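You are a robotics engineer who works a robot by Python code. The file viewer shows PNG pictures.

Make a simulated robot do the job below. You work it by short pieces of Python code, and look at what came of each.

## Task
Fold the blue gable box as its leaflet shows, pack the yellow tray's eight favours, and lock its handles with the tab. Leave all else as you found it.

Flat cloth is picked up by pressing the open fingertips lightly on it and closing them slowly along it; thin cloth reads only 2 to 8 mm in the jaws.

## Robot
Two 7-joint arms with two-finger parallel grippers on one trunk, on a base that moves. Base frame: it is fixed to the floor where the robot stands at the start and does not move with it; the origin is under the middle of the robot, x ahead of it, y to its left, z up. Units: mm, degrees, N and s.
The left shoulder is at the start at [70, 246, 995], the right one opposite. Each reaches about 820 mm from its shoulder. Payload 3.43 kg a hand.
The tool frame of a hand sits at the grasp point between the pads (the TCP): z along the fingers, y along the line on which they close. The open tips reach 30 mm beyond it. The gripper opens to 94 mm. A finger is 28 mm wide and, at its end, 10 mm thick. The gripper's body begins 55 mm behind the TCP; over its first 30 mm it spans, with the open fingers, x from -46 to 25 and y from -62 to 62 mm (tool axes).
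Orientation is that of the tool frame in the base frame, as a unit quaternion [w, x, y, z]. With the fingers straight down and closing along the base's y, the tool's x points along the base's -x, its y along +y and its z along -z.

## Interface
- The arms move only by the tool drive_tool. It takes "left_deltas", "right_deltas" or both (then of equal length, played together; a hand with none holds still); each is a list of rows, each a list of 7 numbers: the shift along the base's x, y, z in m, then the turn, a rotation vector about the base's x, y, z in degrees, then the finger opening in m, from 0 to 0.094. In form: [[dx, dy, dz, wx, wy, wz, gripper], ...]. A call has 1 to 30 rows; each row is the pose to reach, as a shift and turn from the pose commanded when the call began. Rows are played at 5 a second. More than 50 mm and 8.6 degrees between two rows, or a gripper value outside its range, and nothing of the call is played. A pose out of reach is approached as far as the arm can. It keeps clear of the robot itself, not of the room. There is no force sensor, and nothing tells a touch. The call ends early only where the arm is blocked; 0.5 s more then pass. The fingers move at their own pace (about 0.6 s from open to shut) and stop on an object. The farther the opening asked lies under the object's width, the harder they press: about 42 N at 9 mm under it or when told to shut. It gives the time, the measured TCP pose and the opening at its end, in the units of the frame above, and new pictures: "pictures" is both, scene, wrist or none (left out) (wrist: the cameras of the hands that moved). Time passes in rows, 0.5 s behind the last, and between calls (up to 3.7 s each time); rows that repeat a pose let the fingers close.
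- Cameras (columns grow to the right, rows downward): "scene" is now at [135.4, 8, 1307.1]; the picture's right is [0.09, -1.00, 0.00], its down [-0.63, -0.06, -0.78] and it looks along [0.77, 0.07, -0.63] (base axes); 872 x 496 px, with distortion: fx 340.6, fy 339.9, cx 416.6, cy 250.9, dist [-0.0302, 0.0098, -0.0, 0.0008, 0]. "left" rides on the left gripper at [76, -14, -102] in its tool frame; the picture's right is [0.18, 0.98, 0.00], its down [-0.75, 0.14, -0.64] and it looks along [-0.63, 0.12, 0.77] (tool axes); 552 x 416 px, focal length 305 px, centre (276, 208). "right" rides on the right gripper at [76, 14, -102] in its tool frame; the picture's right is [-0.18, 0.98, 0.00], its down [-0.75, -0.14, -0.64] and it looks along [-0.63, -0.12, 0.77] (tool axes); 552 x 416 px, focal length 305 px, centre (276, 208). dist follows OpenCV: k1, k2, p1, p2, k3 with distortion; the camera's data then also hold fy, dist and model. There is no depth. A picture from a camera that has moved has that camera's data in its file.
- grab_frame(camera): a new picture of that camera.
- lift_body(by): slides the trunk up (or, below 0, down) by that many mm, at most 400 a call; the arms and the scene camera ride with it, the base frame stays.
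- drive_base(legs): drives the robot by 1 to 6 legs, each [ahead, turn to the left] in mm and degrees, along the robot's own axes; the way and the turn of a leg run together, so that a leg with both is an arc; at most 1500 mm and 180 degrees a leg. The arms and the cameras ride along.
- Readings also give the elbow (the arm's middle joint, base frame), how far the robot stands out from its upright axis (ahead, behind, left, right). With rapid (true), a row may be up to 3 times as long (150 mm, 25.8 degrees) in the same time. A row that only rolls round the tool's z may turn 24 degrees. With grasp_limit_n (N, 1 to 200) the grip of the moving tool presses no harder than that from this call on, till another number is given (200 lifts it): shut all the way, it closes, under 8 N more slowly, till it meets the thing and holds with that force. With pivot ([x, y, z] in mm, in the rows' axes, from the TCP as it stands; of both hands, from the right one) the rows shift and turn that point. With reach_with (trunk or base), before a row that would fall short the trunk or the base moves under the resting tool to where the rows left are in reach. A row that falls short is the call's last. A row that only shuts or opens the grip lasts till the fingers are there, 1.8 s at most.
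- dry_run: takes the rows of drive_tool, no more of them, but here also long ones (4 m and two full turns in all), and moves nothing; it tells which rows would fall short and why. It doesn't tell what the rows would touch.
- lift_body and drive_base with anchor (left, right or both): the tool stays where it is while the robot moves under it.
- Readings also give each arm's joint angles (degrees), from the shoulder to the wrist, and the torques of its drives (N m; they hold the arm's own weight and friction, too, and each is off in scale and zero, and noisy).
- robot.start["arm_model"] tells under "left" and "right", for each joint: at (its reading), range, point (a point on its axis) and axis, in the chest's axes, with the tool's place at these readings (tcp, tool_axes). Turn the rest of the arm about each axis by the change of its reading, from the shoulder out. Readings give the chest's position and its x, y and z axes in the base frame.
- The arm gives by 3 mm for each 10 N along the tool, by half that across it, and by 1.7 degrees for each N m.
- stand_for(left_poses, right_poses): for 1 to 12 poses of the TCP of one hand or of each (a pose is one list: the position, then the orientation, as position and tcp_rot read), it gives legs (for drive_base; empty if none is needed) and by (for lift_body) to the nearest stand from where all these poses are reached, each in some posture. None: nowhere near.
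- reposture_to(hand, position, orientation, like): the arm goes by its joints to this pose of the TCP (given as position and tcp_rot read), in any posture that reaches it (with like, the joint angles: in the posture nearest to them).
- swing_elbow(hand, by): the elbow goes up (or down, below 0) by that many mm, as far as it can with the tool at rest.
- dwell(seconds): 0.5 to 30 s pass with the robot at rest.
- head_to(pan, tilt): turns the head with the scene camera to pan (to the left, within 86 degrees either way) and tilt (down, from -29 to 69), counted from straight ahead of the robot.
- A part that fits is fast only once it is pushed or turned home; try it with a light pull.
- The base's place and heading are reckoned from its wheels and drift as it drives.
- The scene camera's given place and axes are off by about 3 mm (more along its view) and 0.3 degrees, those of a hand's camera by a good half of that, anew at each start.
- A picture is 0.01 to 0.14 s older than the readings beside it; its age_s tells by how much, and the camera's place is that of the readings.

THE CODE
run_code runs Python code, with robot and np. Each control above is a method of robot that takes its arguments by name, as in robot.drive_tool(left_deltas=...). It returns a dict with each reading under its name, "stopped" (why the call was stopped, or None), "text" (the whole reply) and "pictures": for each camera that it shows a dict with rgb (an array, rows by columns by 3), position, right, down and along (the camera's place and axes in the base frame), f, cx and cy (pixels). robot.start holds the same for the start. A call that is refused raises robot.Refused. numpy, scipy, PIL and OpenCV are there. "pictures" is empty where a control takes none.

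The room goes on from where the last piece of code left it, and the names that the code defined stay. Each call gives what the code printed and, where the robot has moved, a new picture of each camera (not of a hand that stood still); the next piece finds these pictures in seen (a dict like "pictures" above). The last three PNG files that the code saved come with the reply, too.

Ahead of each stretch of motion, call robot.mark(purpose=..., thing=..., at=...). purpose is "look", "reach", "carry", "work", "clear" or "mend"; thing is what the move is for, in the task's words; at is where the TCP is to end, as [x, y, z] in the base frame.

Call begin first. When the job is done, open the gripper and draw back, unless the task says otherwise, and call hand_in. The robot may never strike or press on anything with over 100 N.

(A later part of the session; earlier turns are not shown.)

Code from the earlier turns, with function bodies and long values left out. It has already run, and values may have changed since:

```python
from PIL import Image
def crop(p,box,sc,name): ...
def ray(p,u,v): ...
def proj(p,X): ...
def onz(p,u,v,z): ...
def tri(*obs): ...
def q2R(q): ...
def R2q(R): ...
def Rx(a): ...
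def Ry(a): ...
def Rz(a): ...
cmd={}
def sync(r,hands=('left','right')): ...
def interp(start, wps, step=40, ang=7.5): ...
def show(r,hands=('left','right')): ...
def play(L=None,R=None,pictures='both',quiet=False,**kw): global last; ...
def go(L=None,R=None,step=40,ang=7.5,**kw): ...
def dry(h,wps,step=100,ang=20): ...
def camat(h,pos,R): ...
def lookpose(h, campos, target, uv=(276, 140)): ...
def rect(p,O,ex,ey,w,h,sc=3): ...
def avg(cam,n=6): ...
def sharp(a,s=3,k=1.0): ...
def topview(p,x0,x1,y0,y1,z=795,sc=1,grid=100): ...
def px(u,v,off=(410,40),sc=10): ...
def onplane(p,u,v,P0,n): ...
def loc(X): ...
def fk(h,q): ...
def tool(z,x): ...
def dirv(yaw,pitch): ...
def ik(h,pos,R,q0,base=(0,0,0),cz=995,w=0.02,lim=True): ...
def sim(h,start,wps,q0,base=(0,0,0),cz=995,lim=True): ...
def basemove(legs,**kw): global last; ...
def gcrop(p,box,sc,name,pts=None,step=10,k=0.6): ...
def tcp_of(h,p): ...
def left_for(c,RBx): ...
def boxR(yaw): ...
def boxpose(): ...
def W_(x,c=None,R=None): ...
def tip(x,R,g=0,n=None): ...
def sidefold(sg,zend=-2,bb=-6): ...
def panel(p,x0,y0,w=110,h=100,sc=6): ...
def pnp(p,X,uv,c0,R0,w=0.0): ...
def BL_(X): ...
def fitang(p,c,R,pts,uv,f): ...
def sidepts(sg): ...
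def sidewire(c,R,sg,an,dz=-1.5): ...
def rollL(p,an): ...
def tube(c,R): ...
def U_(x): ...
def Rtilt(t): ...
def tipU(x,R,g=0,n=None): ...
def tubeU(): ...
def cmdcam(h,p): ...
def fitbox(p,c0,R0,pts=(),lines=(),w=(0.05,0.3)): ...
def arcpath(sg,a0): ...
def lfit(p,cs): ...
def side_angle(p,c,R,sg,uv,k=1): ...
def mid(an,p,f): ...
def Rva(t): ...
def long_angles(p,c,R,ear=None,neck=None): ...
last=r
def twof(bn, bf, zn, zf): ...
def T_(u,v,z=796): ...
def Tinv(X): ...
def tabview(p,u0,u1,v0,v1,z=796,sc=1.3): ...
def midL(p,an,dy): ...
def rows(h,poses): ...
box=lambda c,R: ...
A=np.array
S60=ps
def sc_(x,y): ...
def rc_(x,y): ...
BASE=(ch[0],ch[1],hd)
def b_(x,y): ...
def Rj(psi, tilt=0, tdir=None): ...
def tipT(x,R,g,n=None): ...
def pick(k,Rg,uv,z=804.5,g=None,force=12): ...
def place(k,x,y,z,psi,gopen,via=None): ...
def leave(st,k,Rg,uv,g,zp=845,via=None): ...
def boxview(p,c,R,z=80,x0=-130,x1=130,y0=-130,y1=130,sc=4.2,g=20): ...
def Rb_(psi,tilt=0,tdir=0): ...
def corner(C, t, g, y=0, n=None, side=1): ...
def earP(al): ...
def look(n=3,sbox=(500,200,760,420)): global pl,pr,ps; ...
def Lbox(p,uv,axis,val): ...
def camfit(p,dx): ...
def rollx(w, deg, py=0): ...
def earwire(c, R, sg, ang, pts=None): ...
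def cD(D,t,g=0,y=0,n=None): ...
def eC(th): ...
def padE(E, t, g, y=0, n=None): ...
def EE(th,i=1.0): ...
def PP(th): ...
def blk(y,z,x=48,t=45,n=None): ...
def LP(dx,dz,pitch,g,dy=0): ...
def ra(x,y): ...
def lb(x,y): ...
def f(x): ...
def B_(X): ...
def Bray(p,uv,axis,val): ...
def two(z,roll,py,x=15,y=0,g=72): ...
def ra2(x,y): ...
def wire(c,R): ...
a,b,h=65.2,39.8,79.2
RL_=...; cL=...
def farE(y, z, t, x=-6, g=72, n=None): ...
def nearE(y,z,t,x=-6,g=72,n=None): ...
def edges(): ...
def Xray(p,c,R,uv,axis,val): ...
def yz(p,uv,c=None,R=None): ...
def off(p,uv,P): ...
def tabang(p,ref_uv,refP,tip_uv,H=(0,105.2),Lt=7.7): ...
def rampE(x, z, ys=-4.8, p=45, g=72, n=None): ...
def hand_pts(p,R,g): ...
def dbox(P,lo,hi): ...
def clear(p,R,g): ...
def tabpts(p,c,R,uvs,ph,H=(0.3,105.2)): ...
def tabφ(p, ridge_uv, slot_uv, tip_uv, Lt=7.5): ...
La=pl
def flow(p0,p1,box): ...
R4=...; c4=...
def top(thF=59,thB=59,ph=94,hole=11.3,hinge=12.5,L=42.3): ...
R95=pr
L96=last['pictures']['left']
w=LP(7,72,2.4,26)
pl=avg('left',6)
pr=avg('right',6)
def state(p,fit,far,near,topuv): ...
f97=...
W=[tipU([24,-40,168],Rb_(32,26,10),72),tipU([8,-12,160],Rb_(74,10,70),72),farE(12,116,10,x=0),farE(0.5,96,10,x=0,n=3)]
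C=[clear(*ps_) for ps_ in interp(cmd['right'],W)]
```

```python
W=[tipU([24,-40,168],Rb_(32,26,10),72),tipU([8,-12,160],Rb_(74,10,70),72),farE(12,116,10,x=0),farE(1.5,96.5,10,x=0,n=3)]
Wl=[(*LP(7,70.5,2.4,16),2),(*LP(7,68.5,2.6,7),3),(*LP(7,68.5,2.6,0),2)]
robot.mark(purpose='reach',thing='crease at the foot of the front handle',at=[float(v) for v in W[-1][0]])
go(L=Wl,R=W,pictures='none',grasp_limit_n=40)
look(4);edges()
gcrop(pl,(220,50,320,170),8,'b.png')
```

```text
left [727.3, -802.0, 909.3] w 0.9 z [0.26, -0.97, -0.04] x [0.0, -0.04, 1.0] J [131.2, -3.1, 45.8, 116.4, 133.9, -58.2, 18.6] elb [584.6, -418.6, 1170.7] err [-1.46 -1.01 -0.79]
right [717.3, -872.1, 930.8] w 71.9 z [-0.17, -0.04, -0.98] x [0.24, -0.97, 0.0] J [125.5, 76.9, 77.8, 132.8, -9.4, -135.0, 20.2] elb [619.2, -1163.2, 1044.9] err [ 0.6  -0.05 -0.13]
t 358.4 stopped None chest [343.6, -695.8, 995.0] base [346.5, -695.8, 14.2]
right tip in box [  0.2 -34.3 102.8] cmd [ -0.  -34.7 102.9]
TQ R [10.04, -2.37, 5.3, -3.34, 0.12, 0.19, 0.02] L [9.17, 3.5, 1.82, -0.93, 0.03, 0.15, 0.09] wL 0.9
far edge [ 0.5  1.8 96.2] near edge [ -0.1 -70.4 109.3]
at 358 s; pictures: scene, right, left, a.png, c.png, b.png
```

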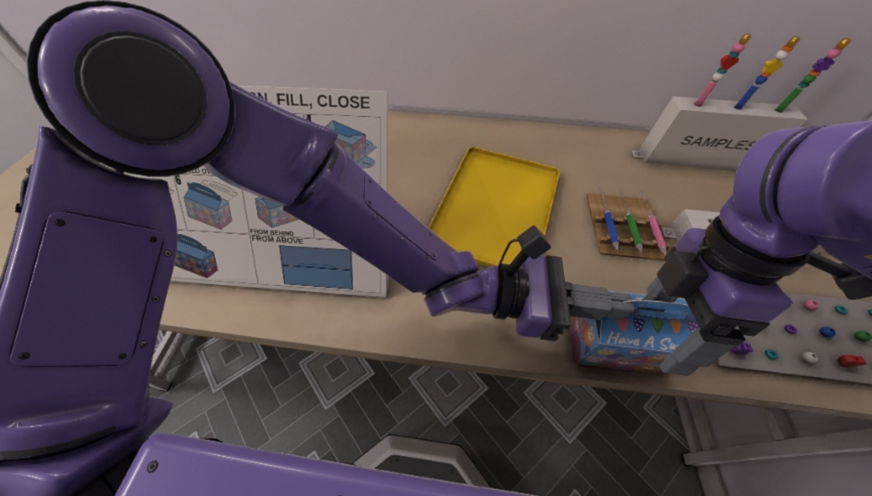

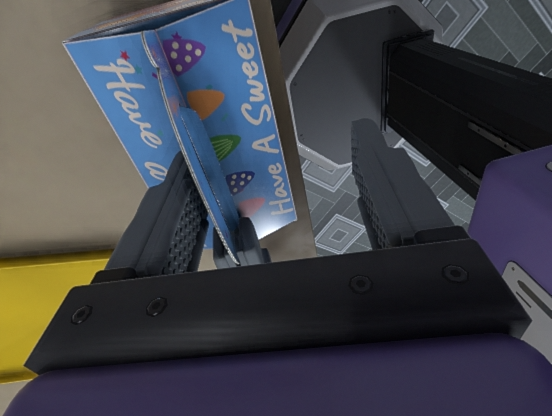

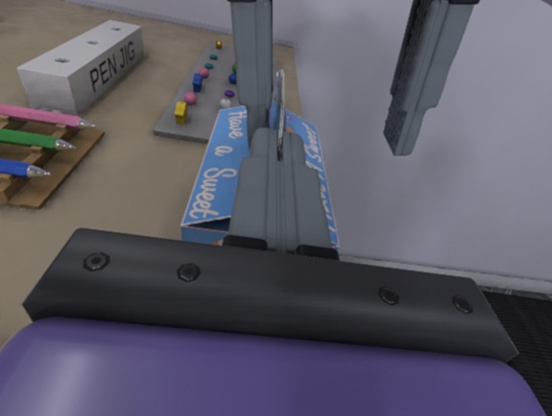

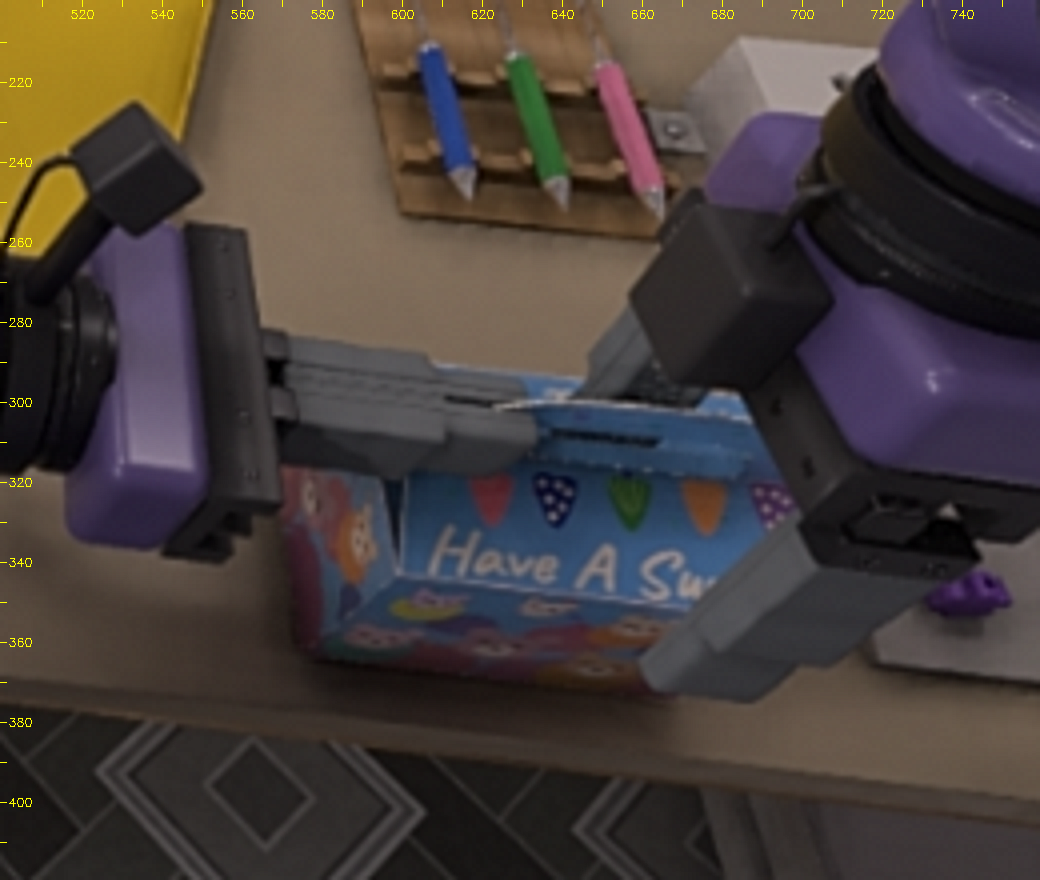

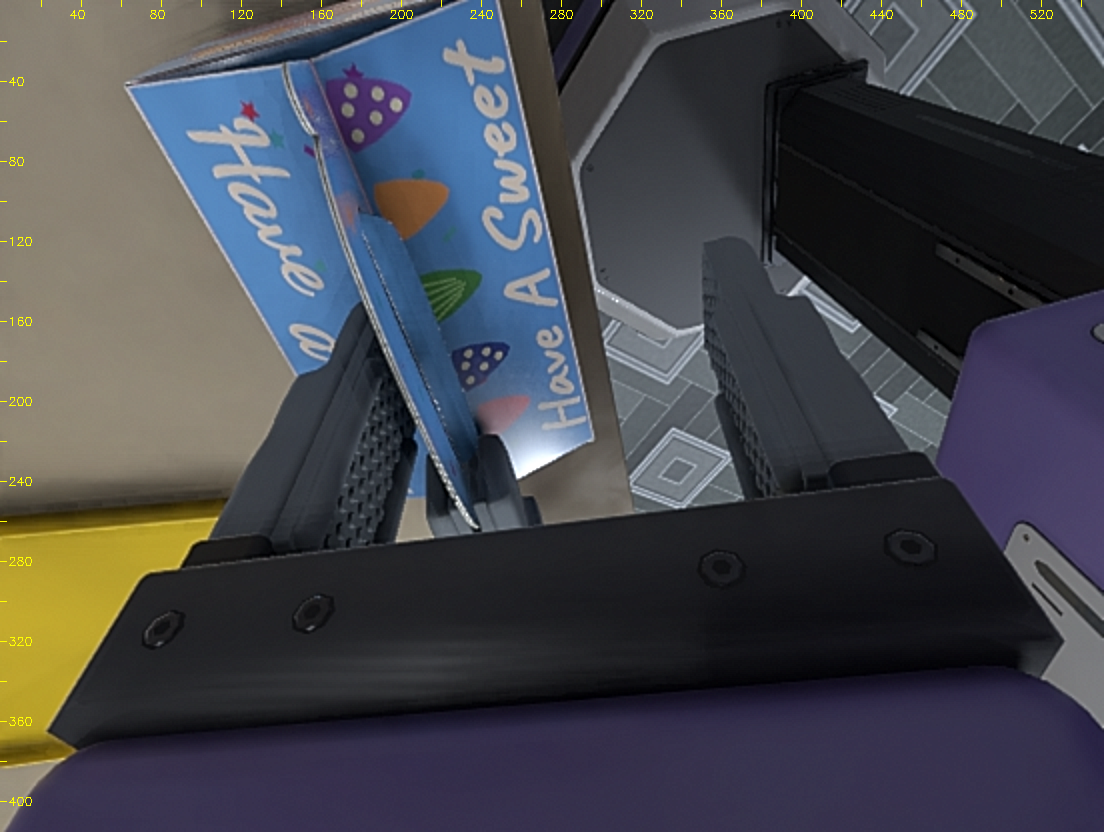

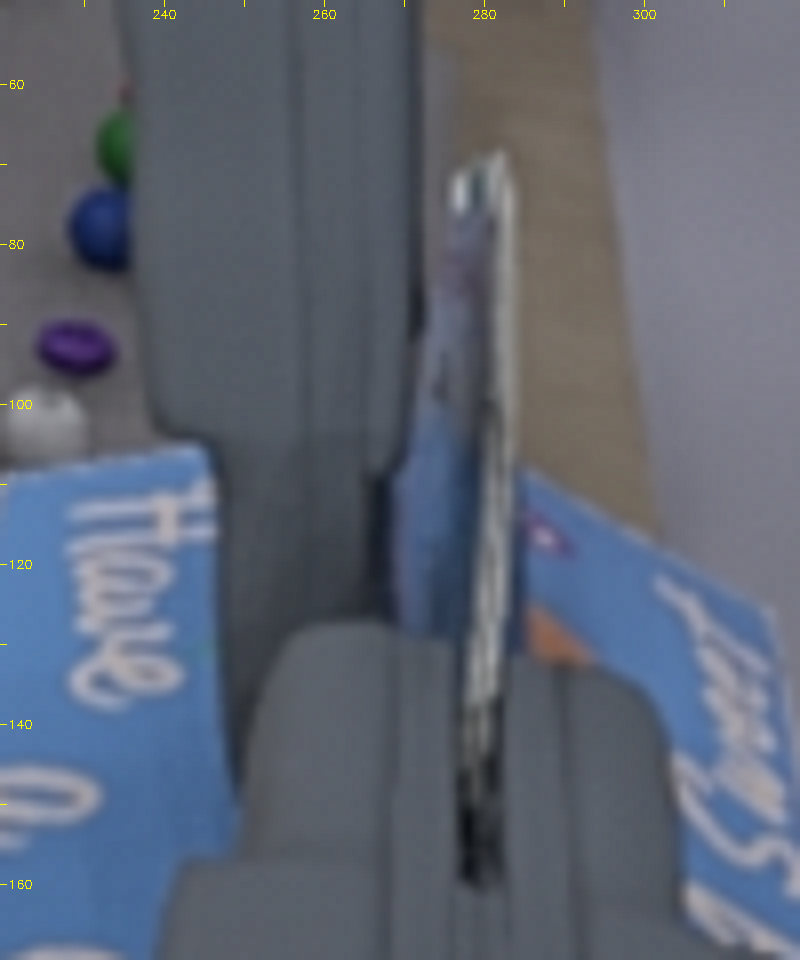

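```python
ps=avg('scene',10);pr=avg('right',8);R98,L98,S98=pr,pl,ps
gcrop(ps,(610,280,700,335),13,'c.png')
gcrop(pr,(130,20,250,200),6,'a.png',step=5)
Rl=q2R(last['left_tcp_rot']);print('left tip',B_(A(last['left_position'])+30*Rl.apply([0,0,1])),B_(pr['position']))
```

```text
left tip [-35.38  -1.75 109.73] [ 75.41 -26.26 236.  ]
at 358 s; pictures: c.png, a.png
```

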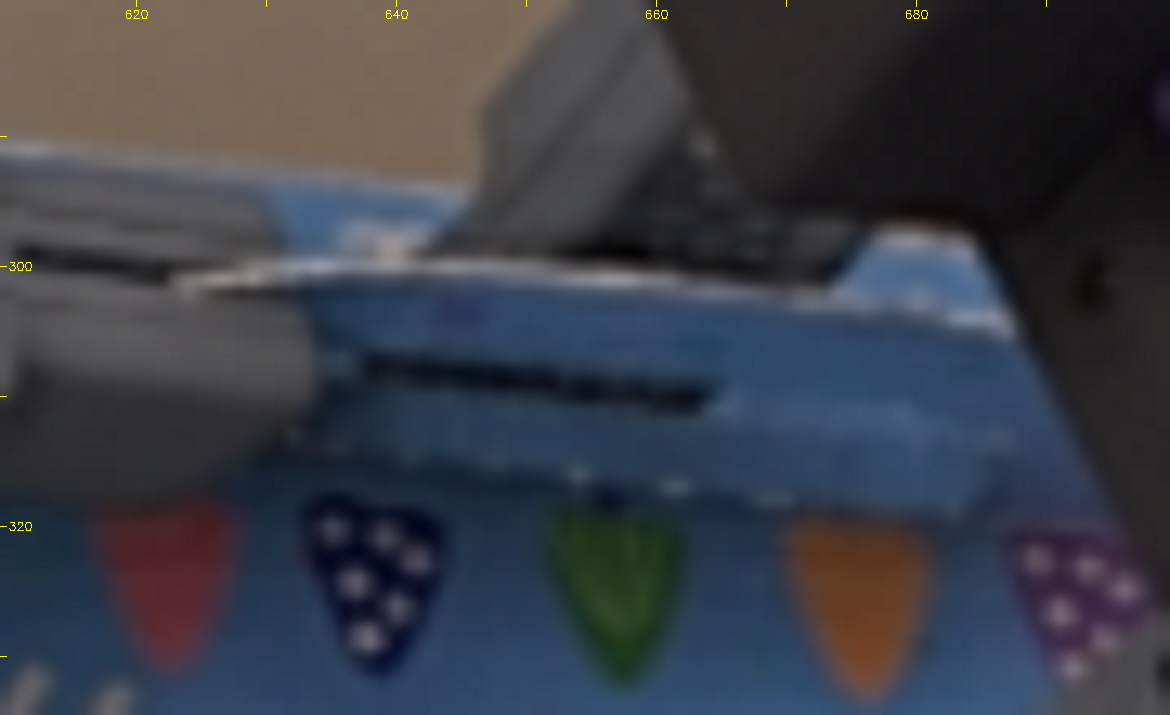

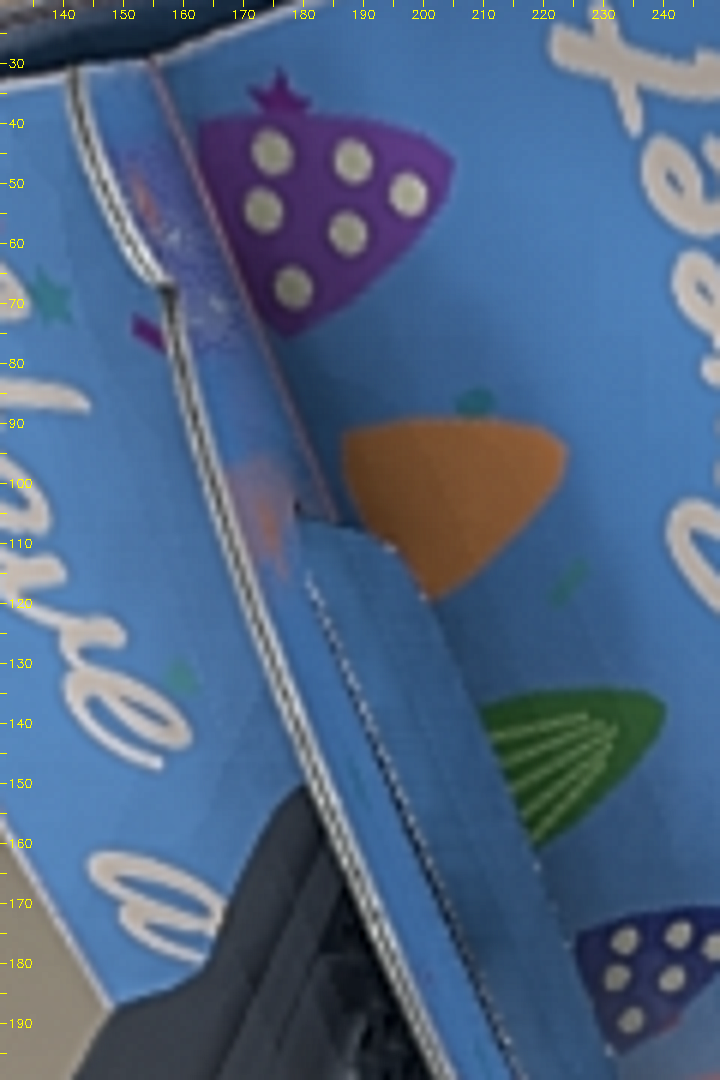

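```python
robot.mark(purpose='work',thing='crease at the foot of the front handle',at=[float(v) for v in farE(-3,87,10,x=0)[0]])
go(R=[farE(-0.8,95.3,10,x=0,n=1),farE(-3,87,10,x=0,n=2),farE(-3,87,10,x=0,n=5)],pictures='both')
edges();print(last['right_joint torques'])
P2=last['pictures'];gcrop(P2['right'],(60,0,330,270),3.5,'d.png',step=10)
w=farE(30,112,10,x=8)
robot.mark(purpose='clear',thing='handles of the blue gable box',at=[float(v) for v in w[0]])
go(R=[farE(1.5,98,10,x=0,n=2),(*w,3)],L=[(*LP(7,68.5,2.6,0),3),(*LP(7,72,2.4,26),2)],pictures='none',grasp_limit_n=200)
pl=avg('left',6);pr=avg('right',6);L99,R99=pl,pr
gcrop(pl,(170,50,340,250),5.5,'a.png',step=5)
gcrop(pr,(140,0,400,270),3.8,'b.png',step=10)
```

```text
right [714.5, -872.5, 930.3] w 71.7 z [-0.14, -0.04, -0.99] x [0.24, -0.97, 0.0] J [125.5, 78.1, 78.1, 134.4, -11.6, -133.9, 19.7] elb [615.9, -1165.7, 1040.9] err [2.16 0.65 8.87]
t 360.1 stopped None chest [343.5, -695.2, 996.1] base [346.5, -695.8, 14.2]
far edge [ 0.2 -0.  96.7] near edge [ -0.3 -72.4 107.6]
[4.0, -2.69, 1.47, 1.39, 1.36, 0.77, 0.05]
left [728.4, -802.3, 911.8] w 26.3 z [0.25, -0.97, -0.04] x [0.01, -0.04, 1.0] J [131.6, -2.9, 45.9, 116.4, 133.2, -57.5, 19.3] elb [584.3, -416.4, 1171.4] err [-0.36 -1.31 -1.79]
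right [746.4, -874.2, 949.3] w 71.7 z [-0.18, -0.04, -0.98] x [0.24, -0.97, -0.0] J [127.0, 73.5, 76.7, 125.6, -7.2, -138.0, 18.5] elb [627.8, -1156.8, 1055.4] err [ 0.11 -1.33  2.87]
t 361.6 stopped None chest [344.6, -696.6, 994.4] base [346.5, -695.8, 14.2]
at 362 s; pictures: scene, right, left, d.png, a.png, b.png
```

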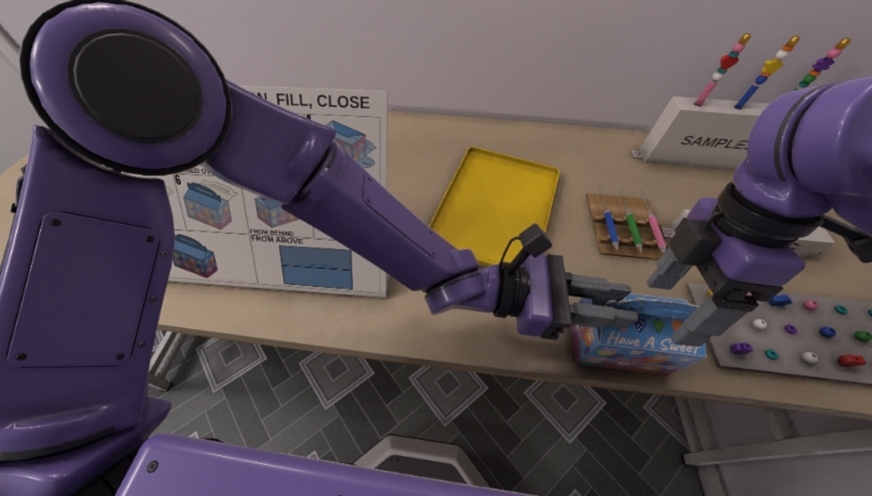

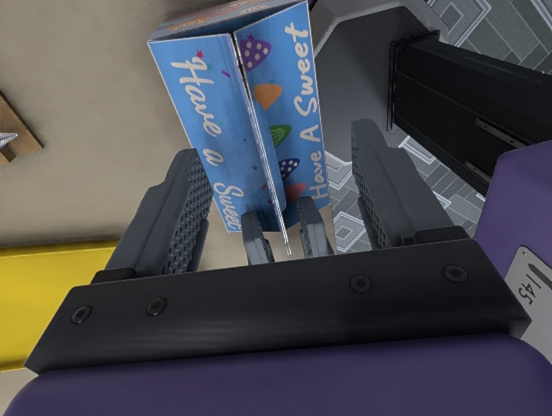

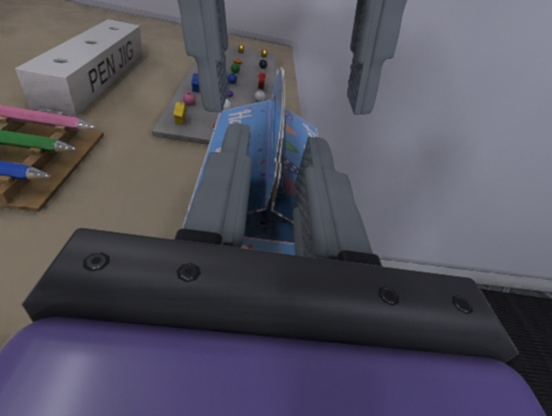

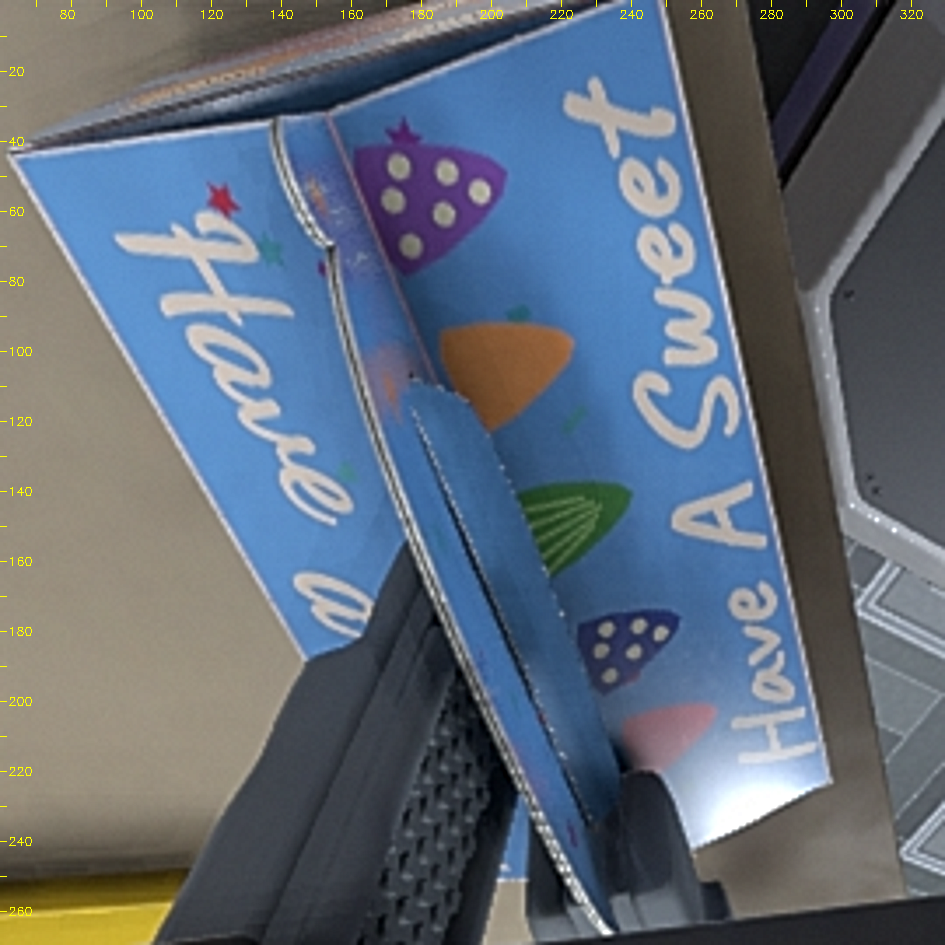

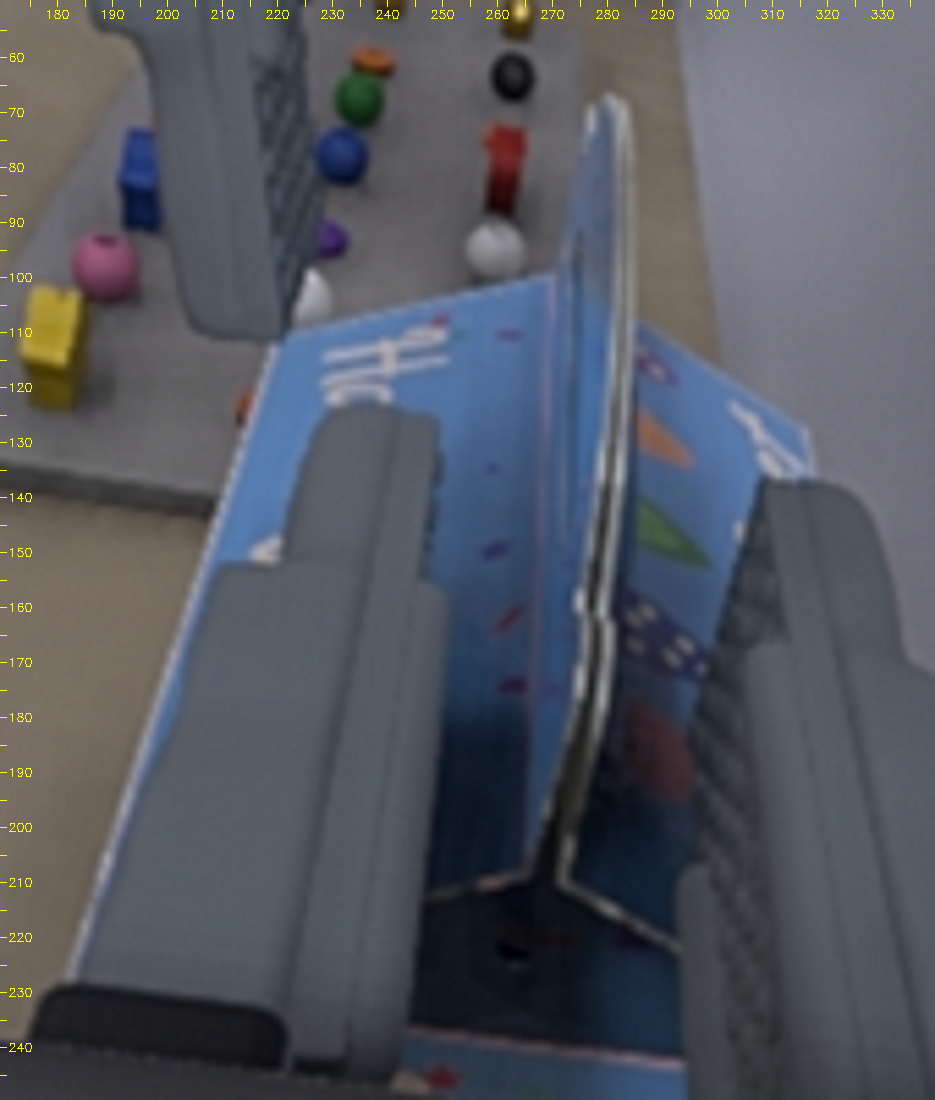

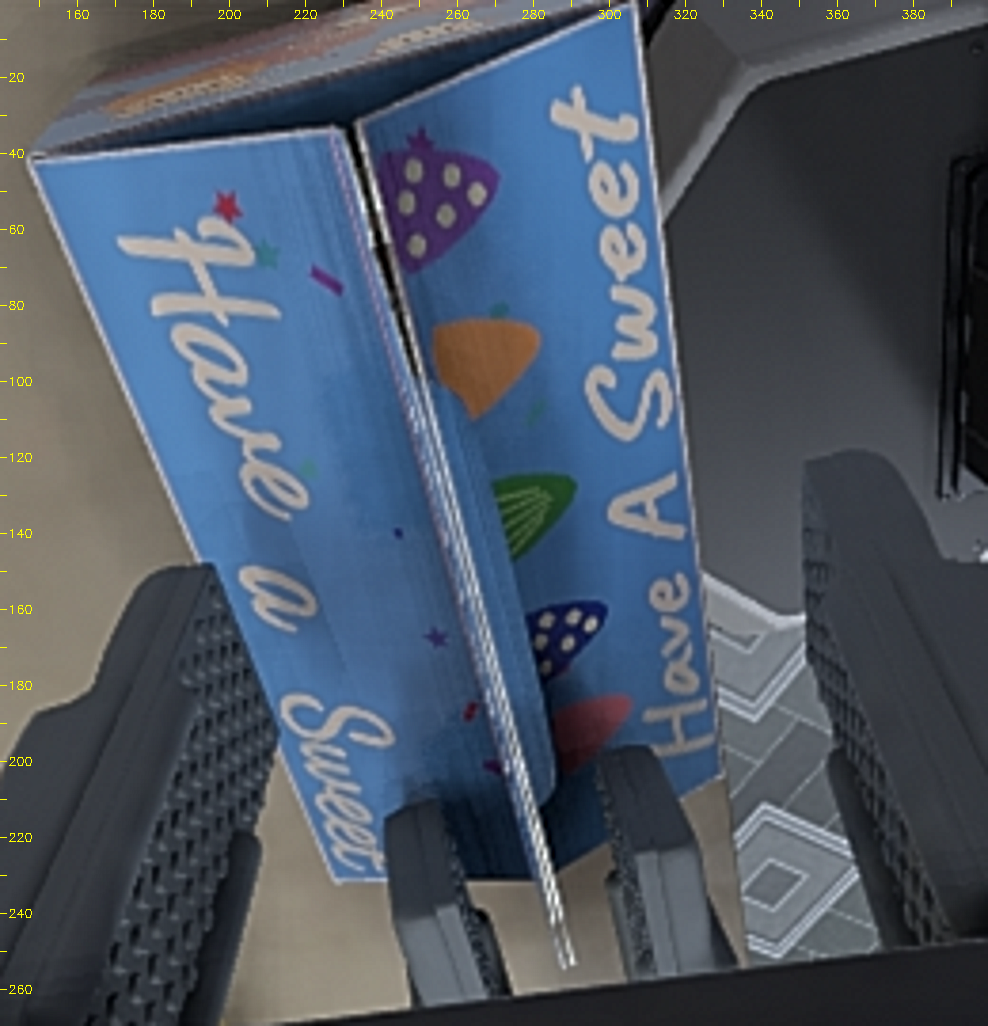

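```python
f99=fitbox(pl,cL,RL_,pts=[((a,b,h),(219.7,111))],lines=[((a,-b,h),(-a,-b,h),(316.5,127.8)),((-a,b,h),(-a,-b,h),(246,236.3)),((-a,b,h),(-a,-b,h),(293,242.3)),((a,b,h),(-a,b,h),(183.5,226))])
state(pl,f99,(266,208.7),(271.7,209.7),(283.3,100))
Wl=[(*LP(-36,78,2.4,40),2),(*LP(-60,165,8,70,-45),4)]
Wr=[farE(31,158,10,x=14,n=2),tipU([50,-30,205],Rb_(90,10,70),72,4)]
print([clear(*ps_) for ps_ in interp(cmd['right'],Wr)])
r1=dry('left',Wl);r2=dry('right',Wr)
if all('every row is in reach' in r['text'] for r in(r1,r2)):
    robot.mark(purpose='clear',thing='blue gable box',at=[float(v) for v in Wr[-1][0]])
    go(L=Wl,R=Wr,pictures='none')
    look(6)
```

```text
shift [ 1.79 -1.67  2.4 ] turn [0.06 0.43 0.56] res [ 0.06 -0.02 -0.04 -0.09  0.07 -0.02]
far [-63.5   2.6  97.4] roof 63.9
near [-63.5  -0.1  97.3] roof 65.5
top [-24.3   0.9 132.8] lean to near: far 2.2601379719401207 near -1.129849158565067
[[47.6, 29.8, 41.8, 35.9], [69.4, 40.1, 60.2, 48.3], [76.7, 43.7, 66.4, 60.0], [84.0, 49.8, 74.3, 72.8], [91.3, 57.8, 83.5, 85.7], [98.9, 66.7, 93.1, 99.2]]
every row is in reach
every row is in reach
left [667.7, -746.7, 1004.9] w 70.2 z [0.25, -0.96, -0.14] x [0.03, -0.13, 0.99] J [155.7, 14.6, 47.6, 134.6, 124.9, -45.5, 30.9] elb [469.0, -352.8, 1248.9] err [-0.63  0.79 -1.69]
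right [732.7, -921.0, 1033.5] w 71.7 z [-0.18, 0.02, -0.98] x [0.24, -0.97, -0.06] J [151.7, 76.6, 65.1, 118.8, 24.3, -163.2, 34.2] elb [595.1, -1168.6, 1071.5] err [-0.86  0.21  0.46]
t 363.7 stopped None chest [344.5, -696.7, 994.3] base [346.5, -695.8, 14.2]
right tip in box [ 49.5 -31.  205.5] cmd [ 50. -30. 205.]
TQ R [10.1, -5.74, 5.21, -3.51, 0.13, 0.24, 0.07] L [7.39, 4.75, 2.18, -3.87, 0.27, -0.79, 0.07] wL 70.2
at 364 s; pictures: scene, right, left, a.png, b.png, c.png
```

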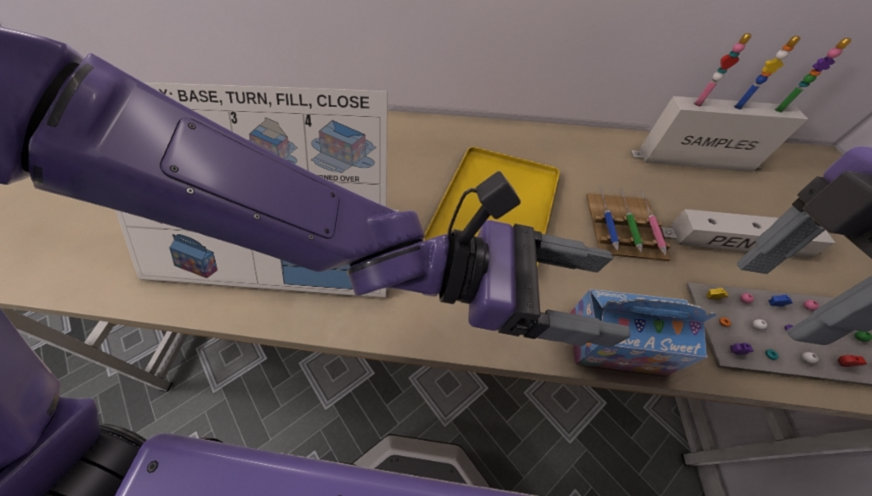

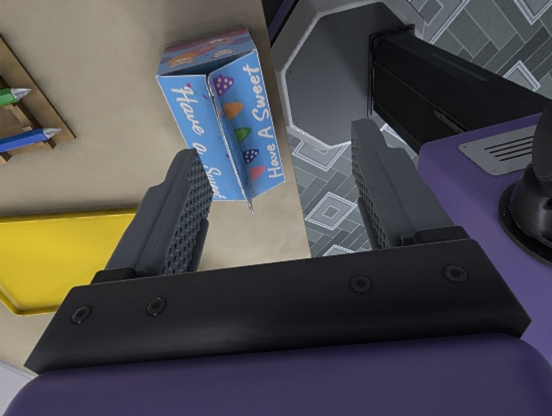

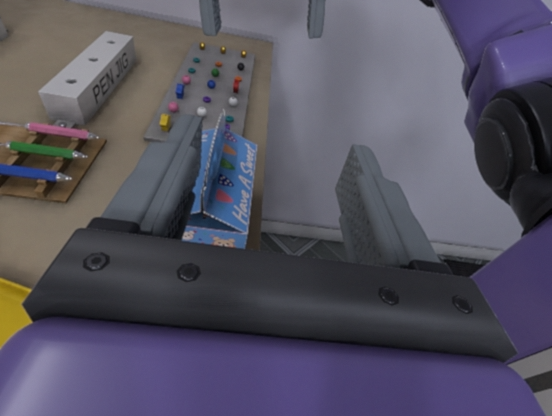

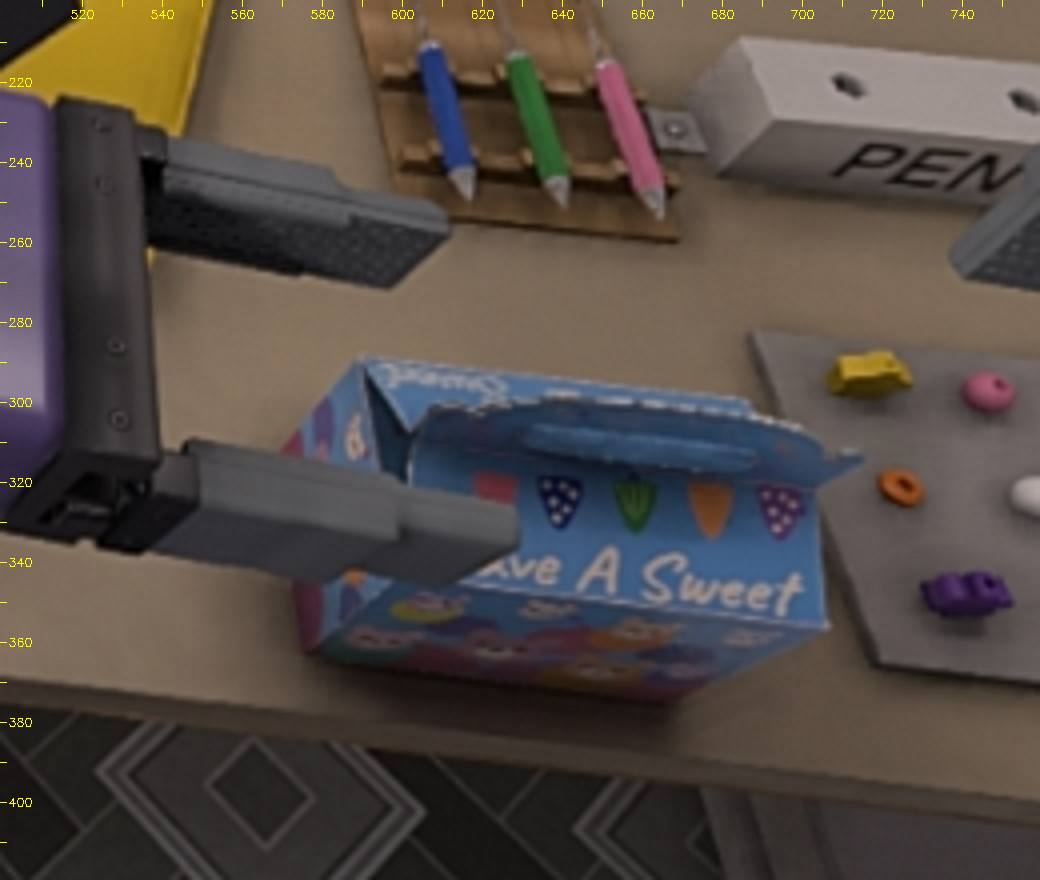

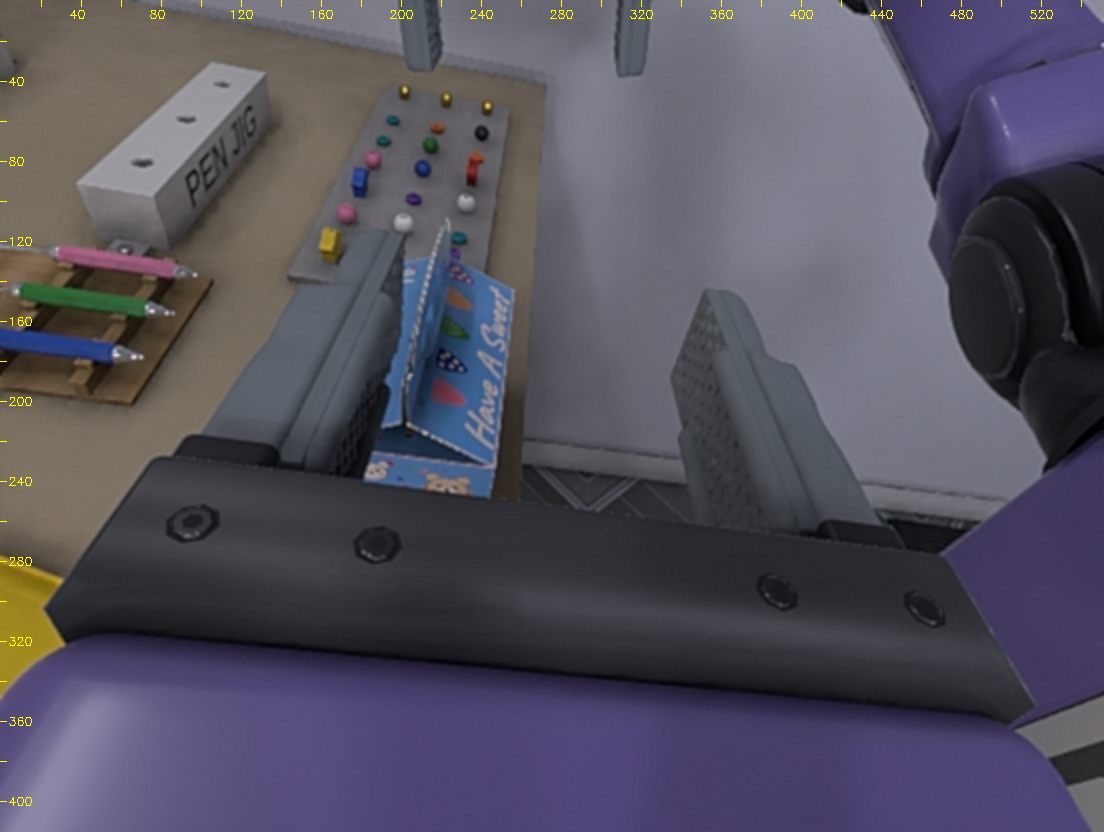

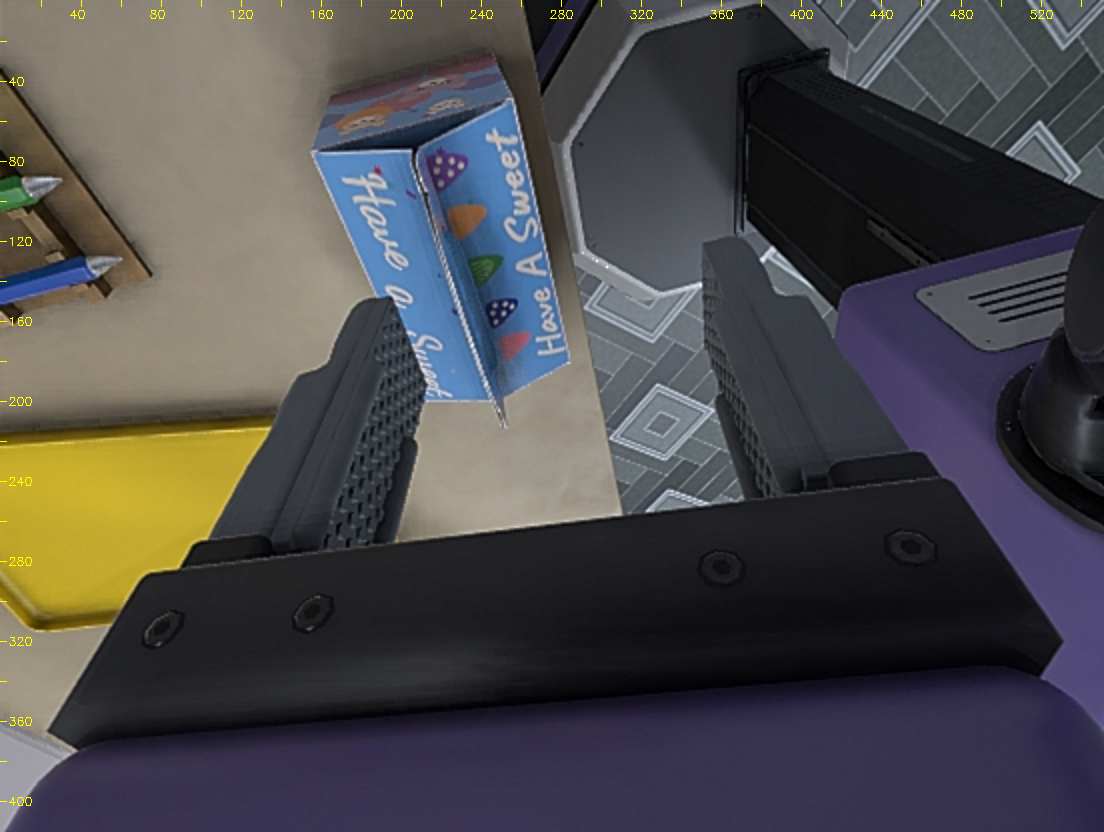

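```python
La,Ra_=pl,pr
r=robot.dwell(seconds=3.0)
pl=avg('left',8);pr=avg('right',8);ps=avg('scene',8)
for nm,bx in(('far roof',(170,80,205,140)),('near roof',(212,70,250,140)),('wall',(170,40,245,62))): print(nm,flow(Ra_,pr,bx))
A1=np.array(Image.fromarray(pr['rgb']).crop((150,50,295,220)).resize((725,850),Image.BICUBIC));A2=np.array(Image.fromarray(pl['rgb']).crop((180,95,280,240)).resize((586,850),Image.BICUBIC))
Image.fromarray(np.hstack([A1,A2])).save('a.png')
Image.fromarray(np.vstack([np.array(Image.fromarray(p_['rgb']).crop((100,0,872,420)).resize((1158,630),Image.BICUBIC)) for p_ in(S60,ps)])).save('b.png')
gcrop(ps,(565,275,725,385),7,'c.png')
```

```text
far roof [0.4  0.22]
near roof [0.38 0.03]
wall [0.66 0.13]
at 367 s; pictures: scene, a.png, b.png, c.png
```

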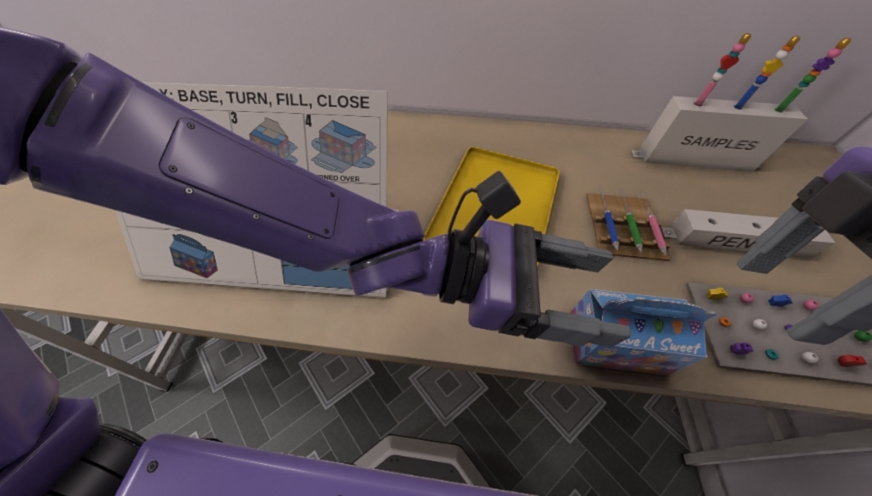

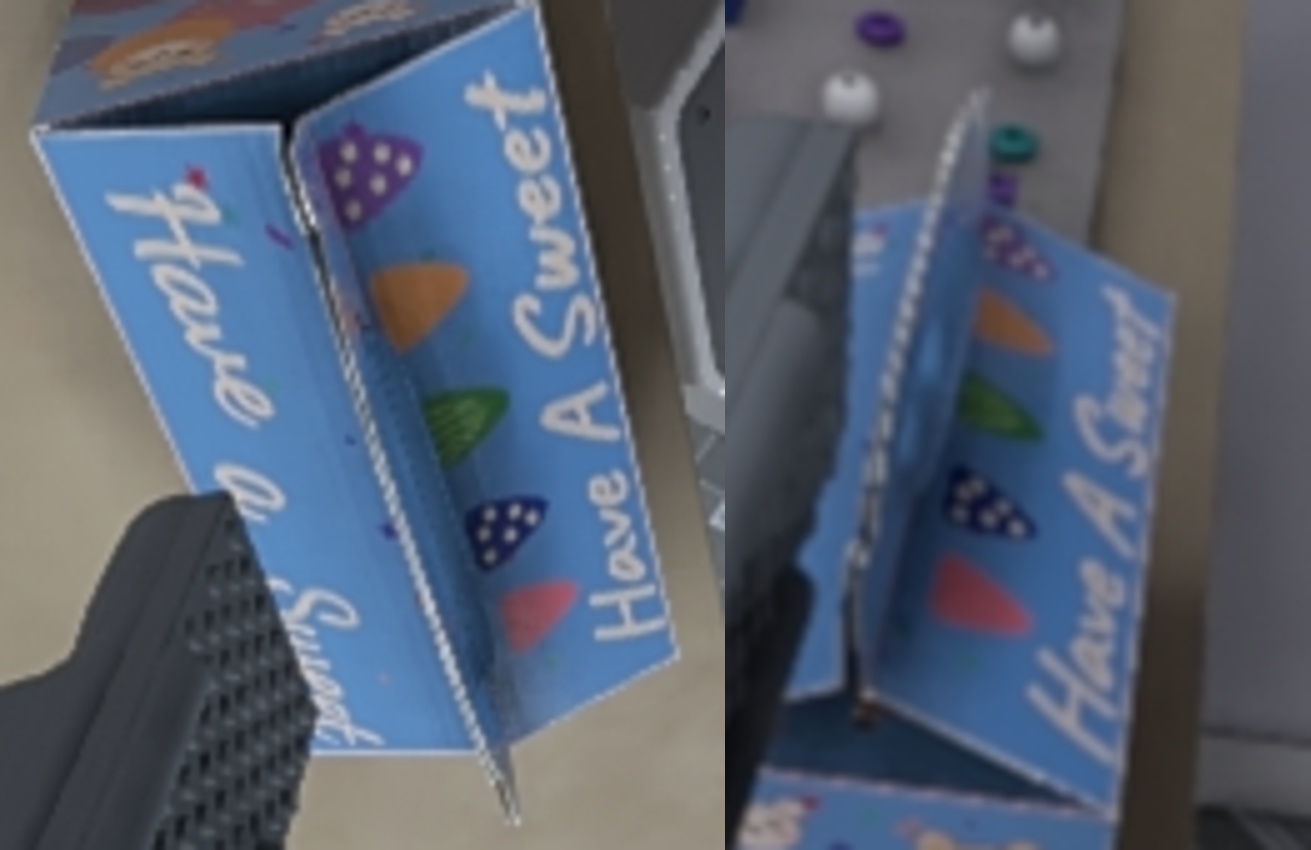

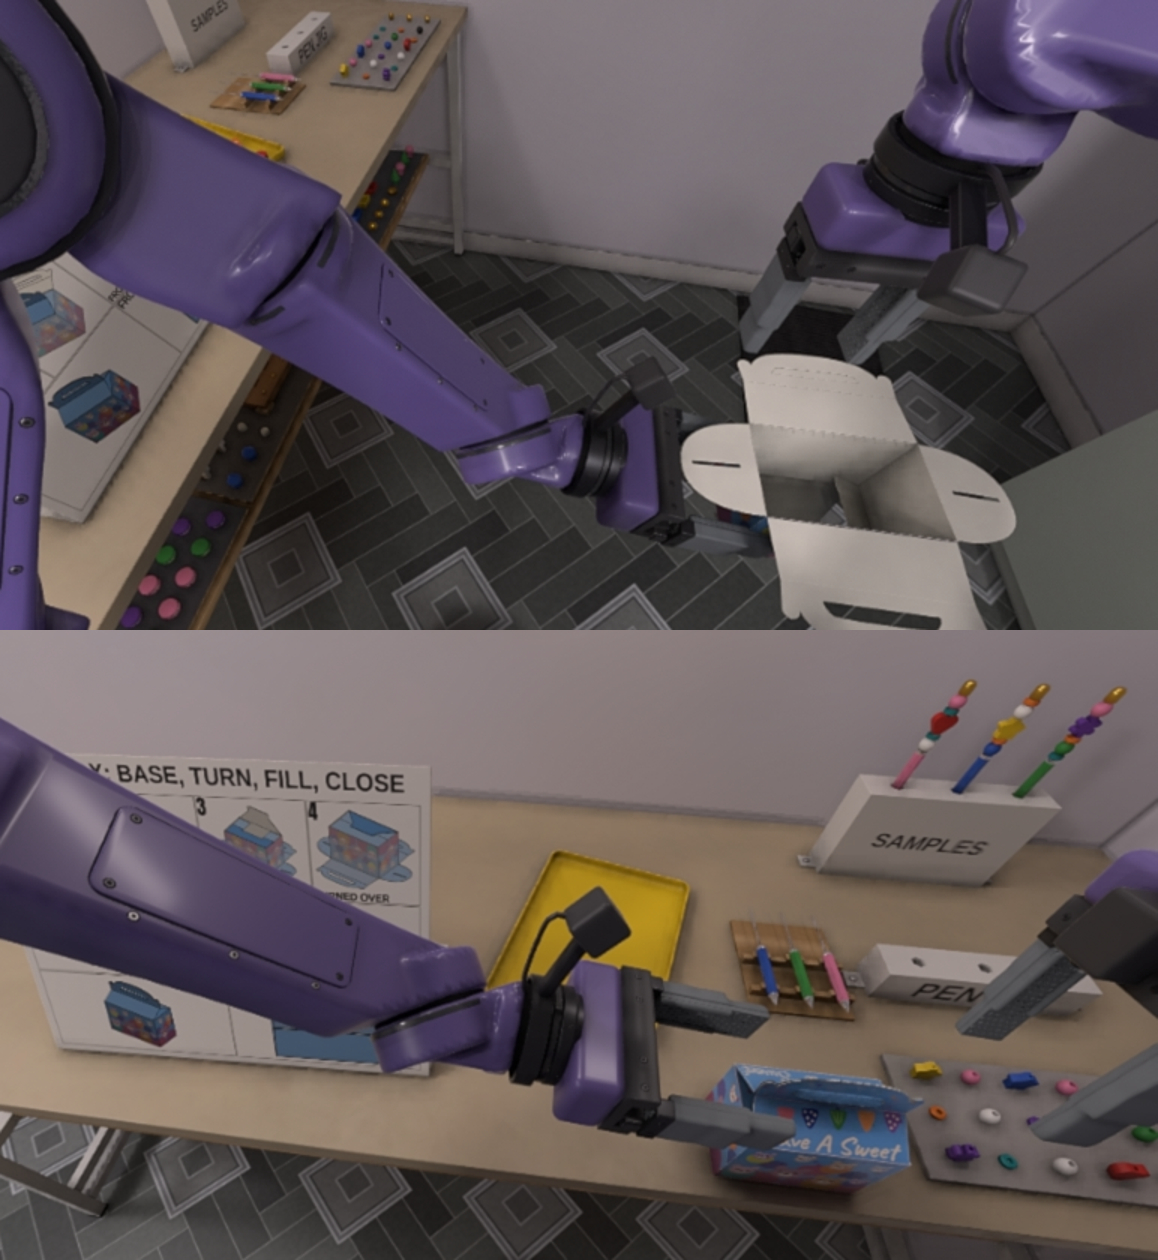

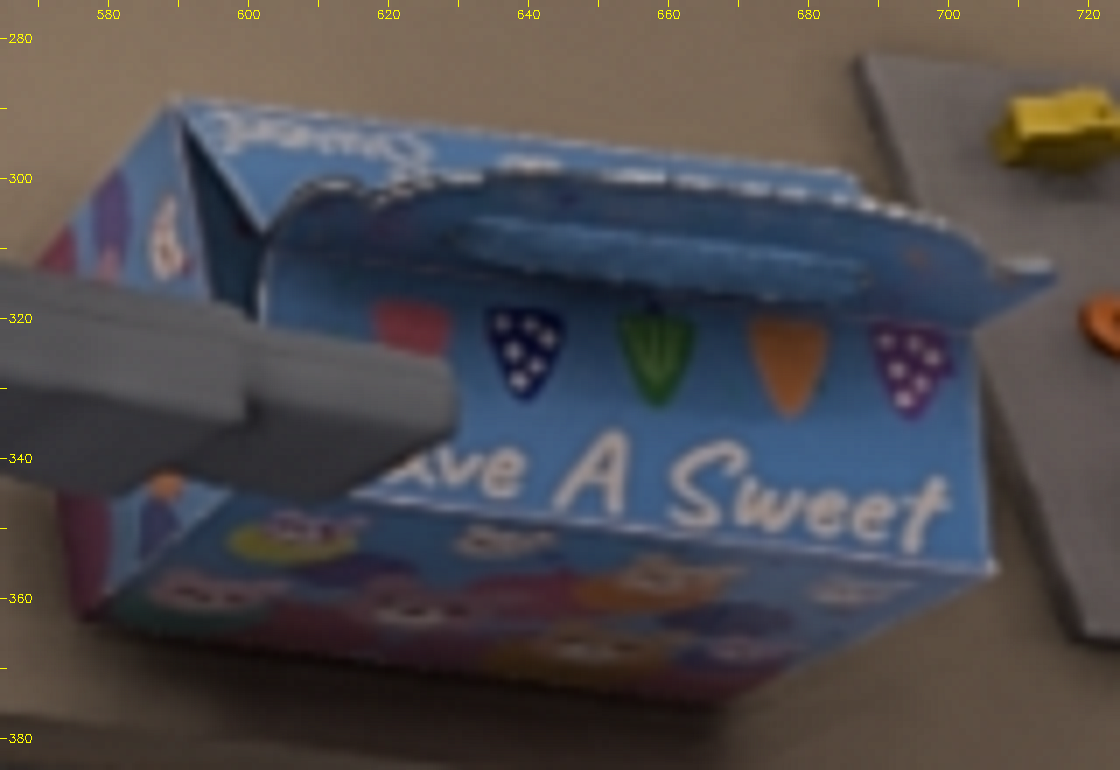

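Request:
hand_in()

```text
Handed in.
```

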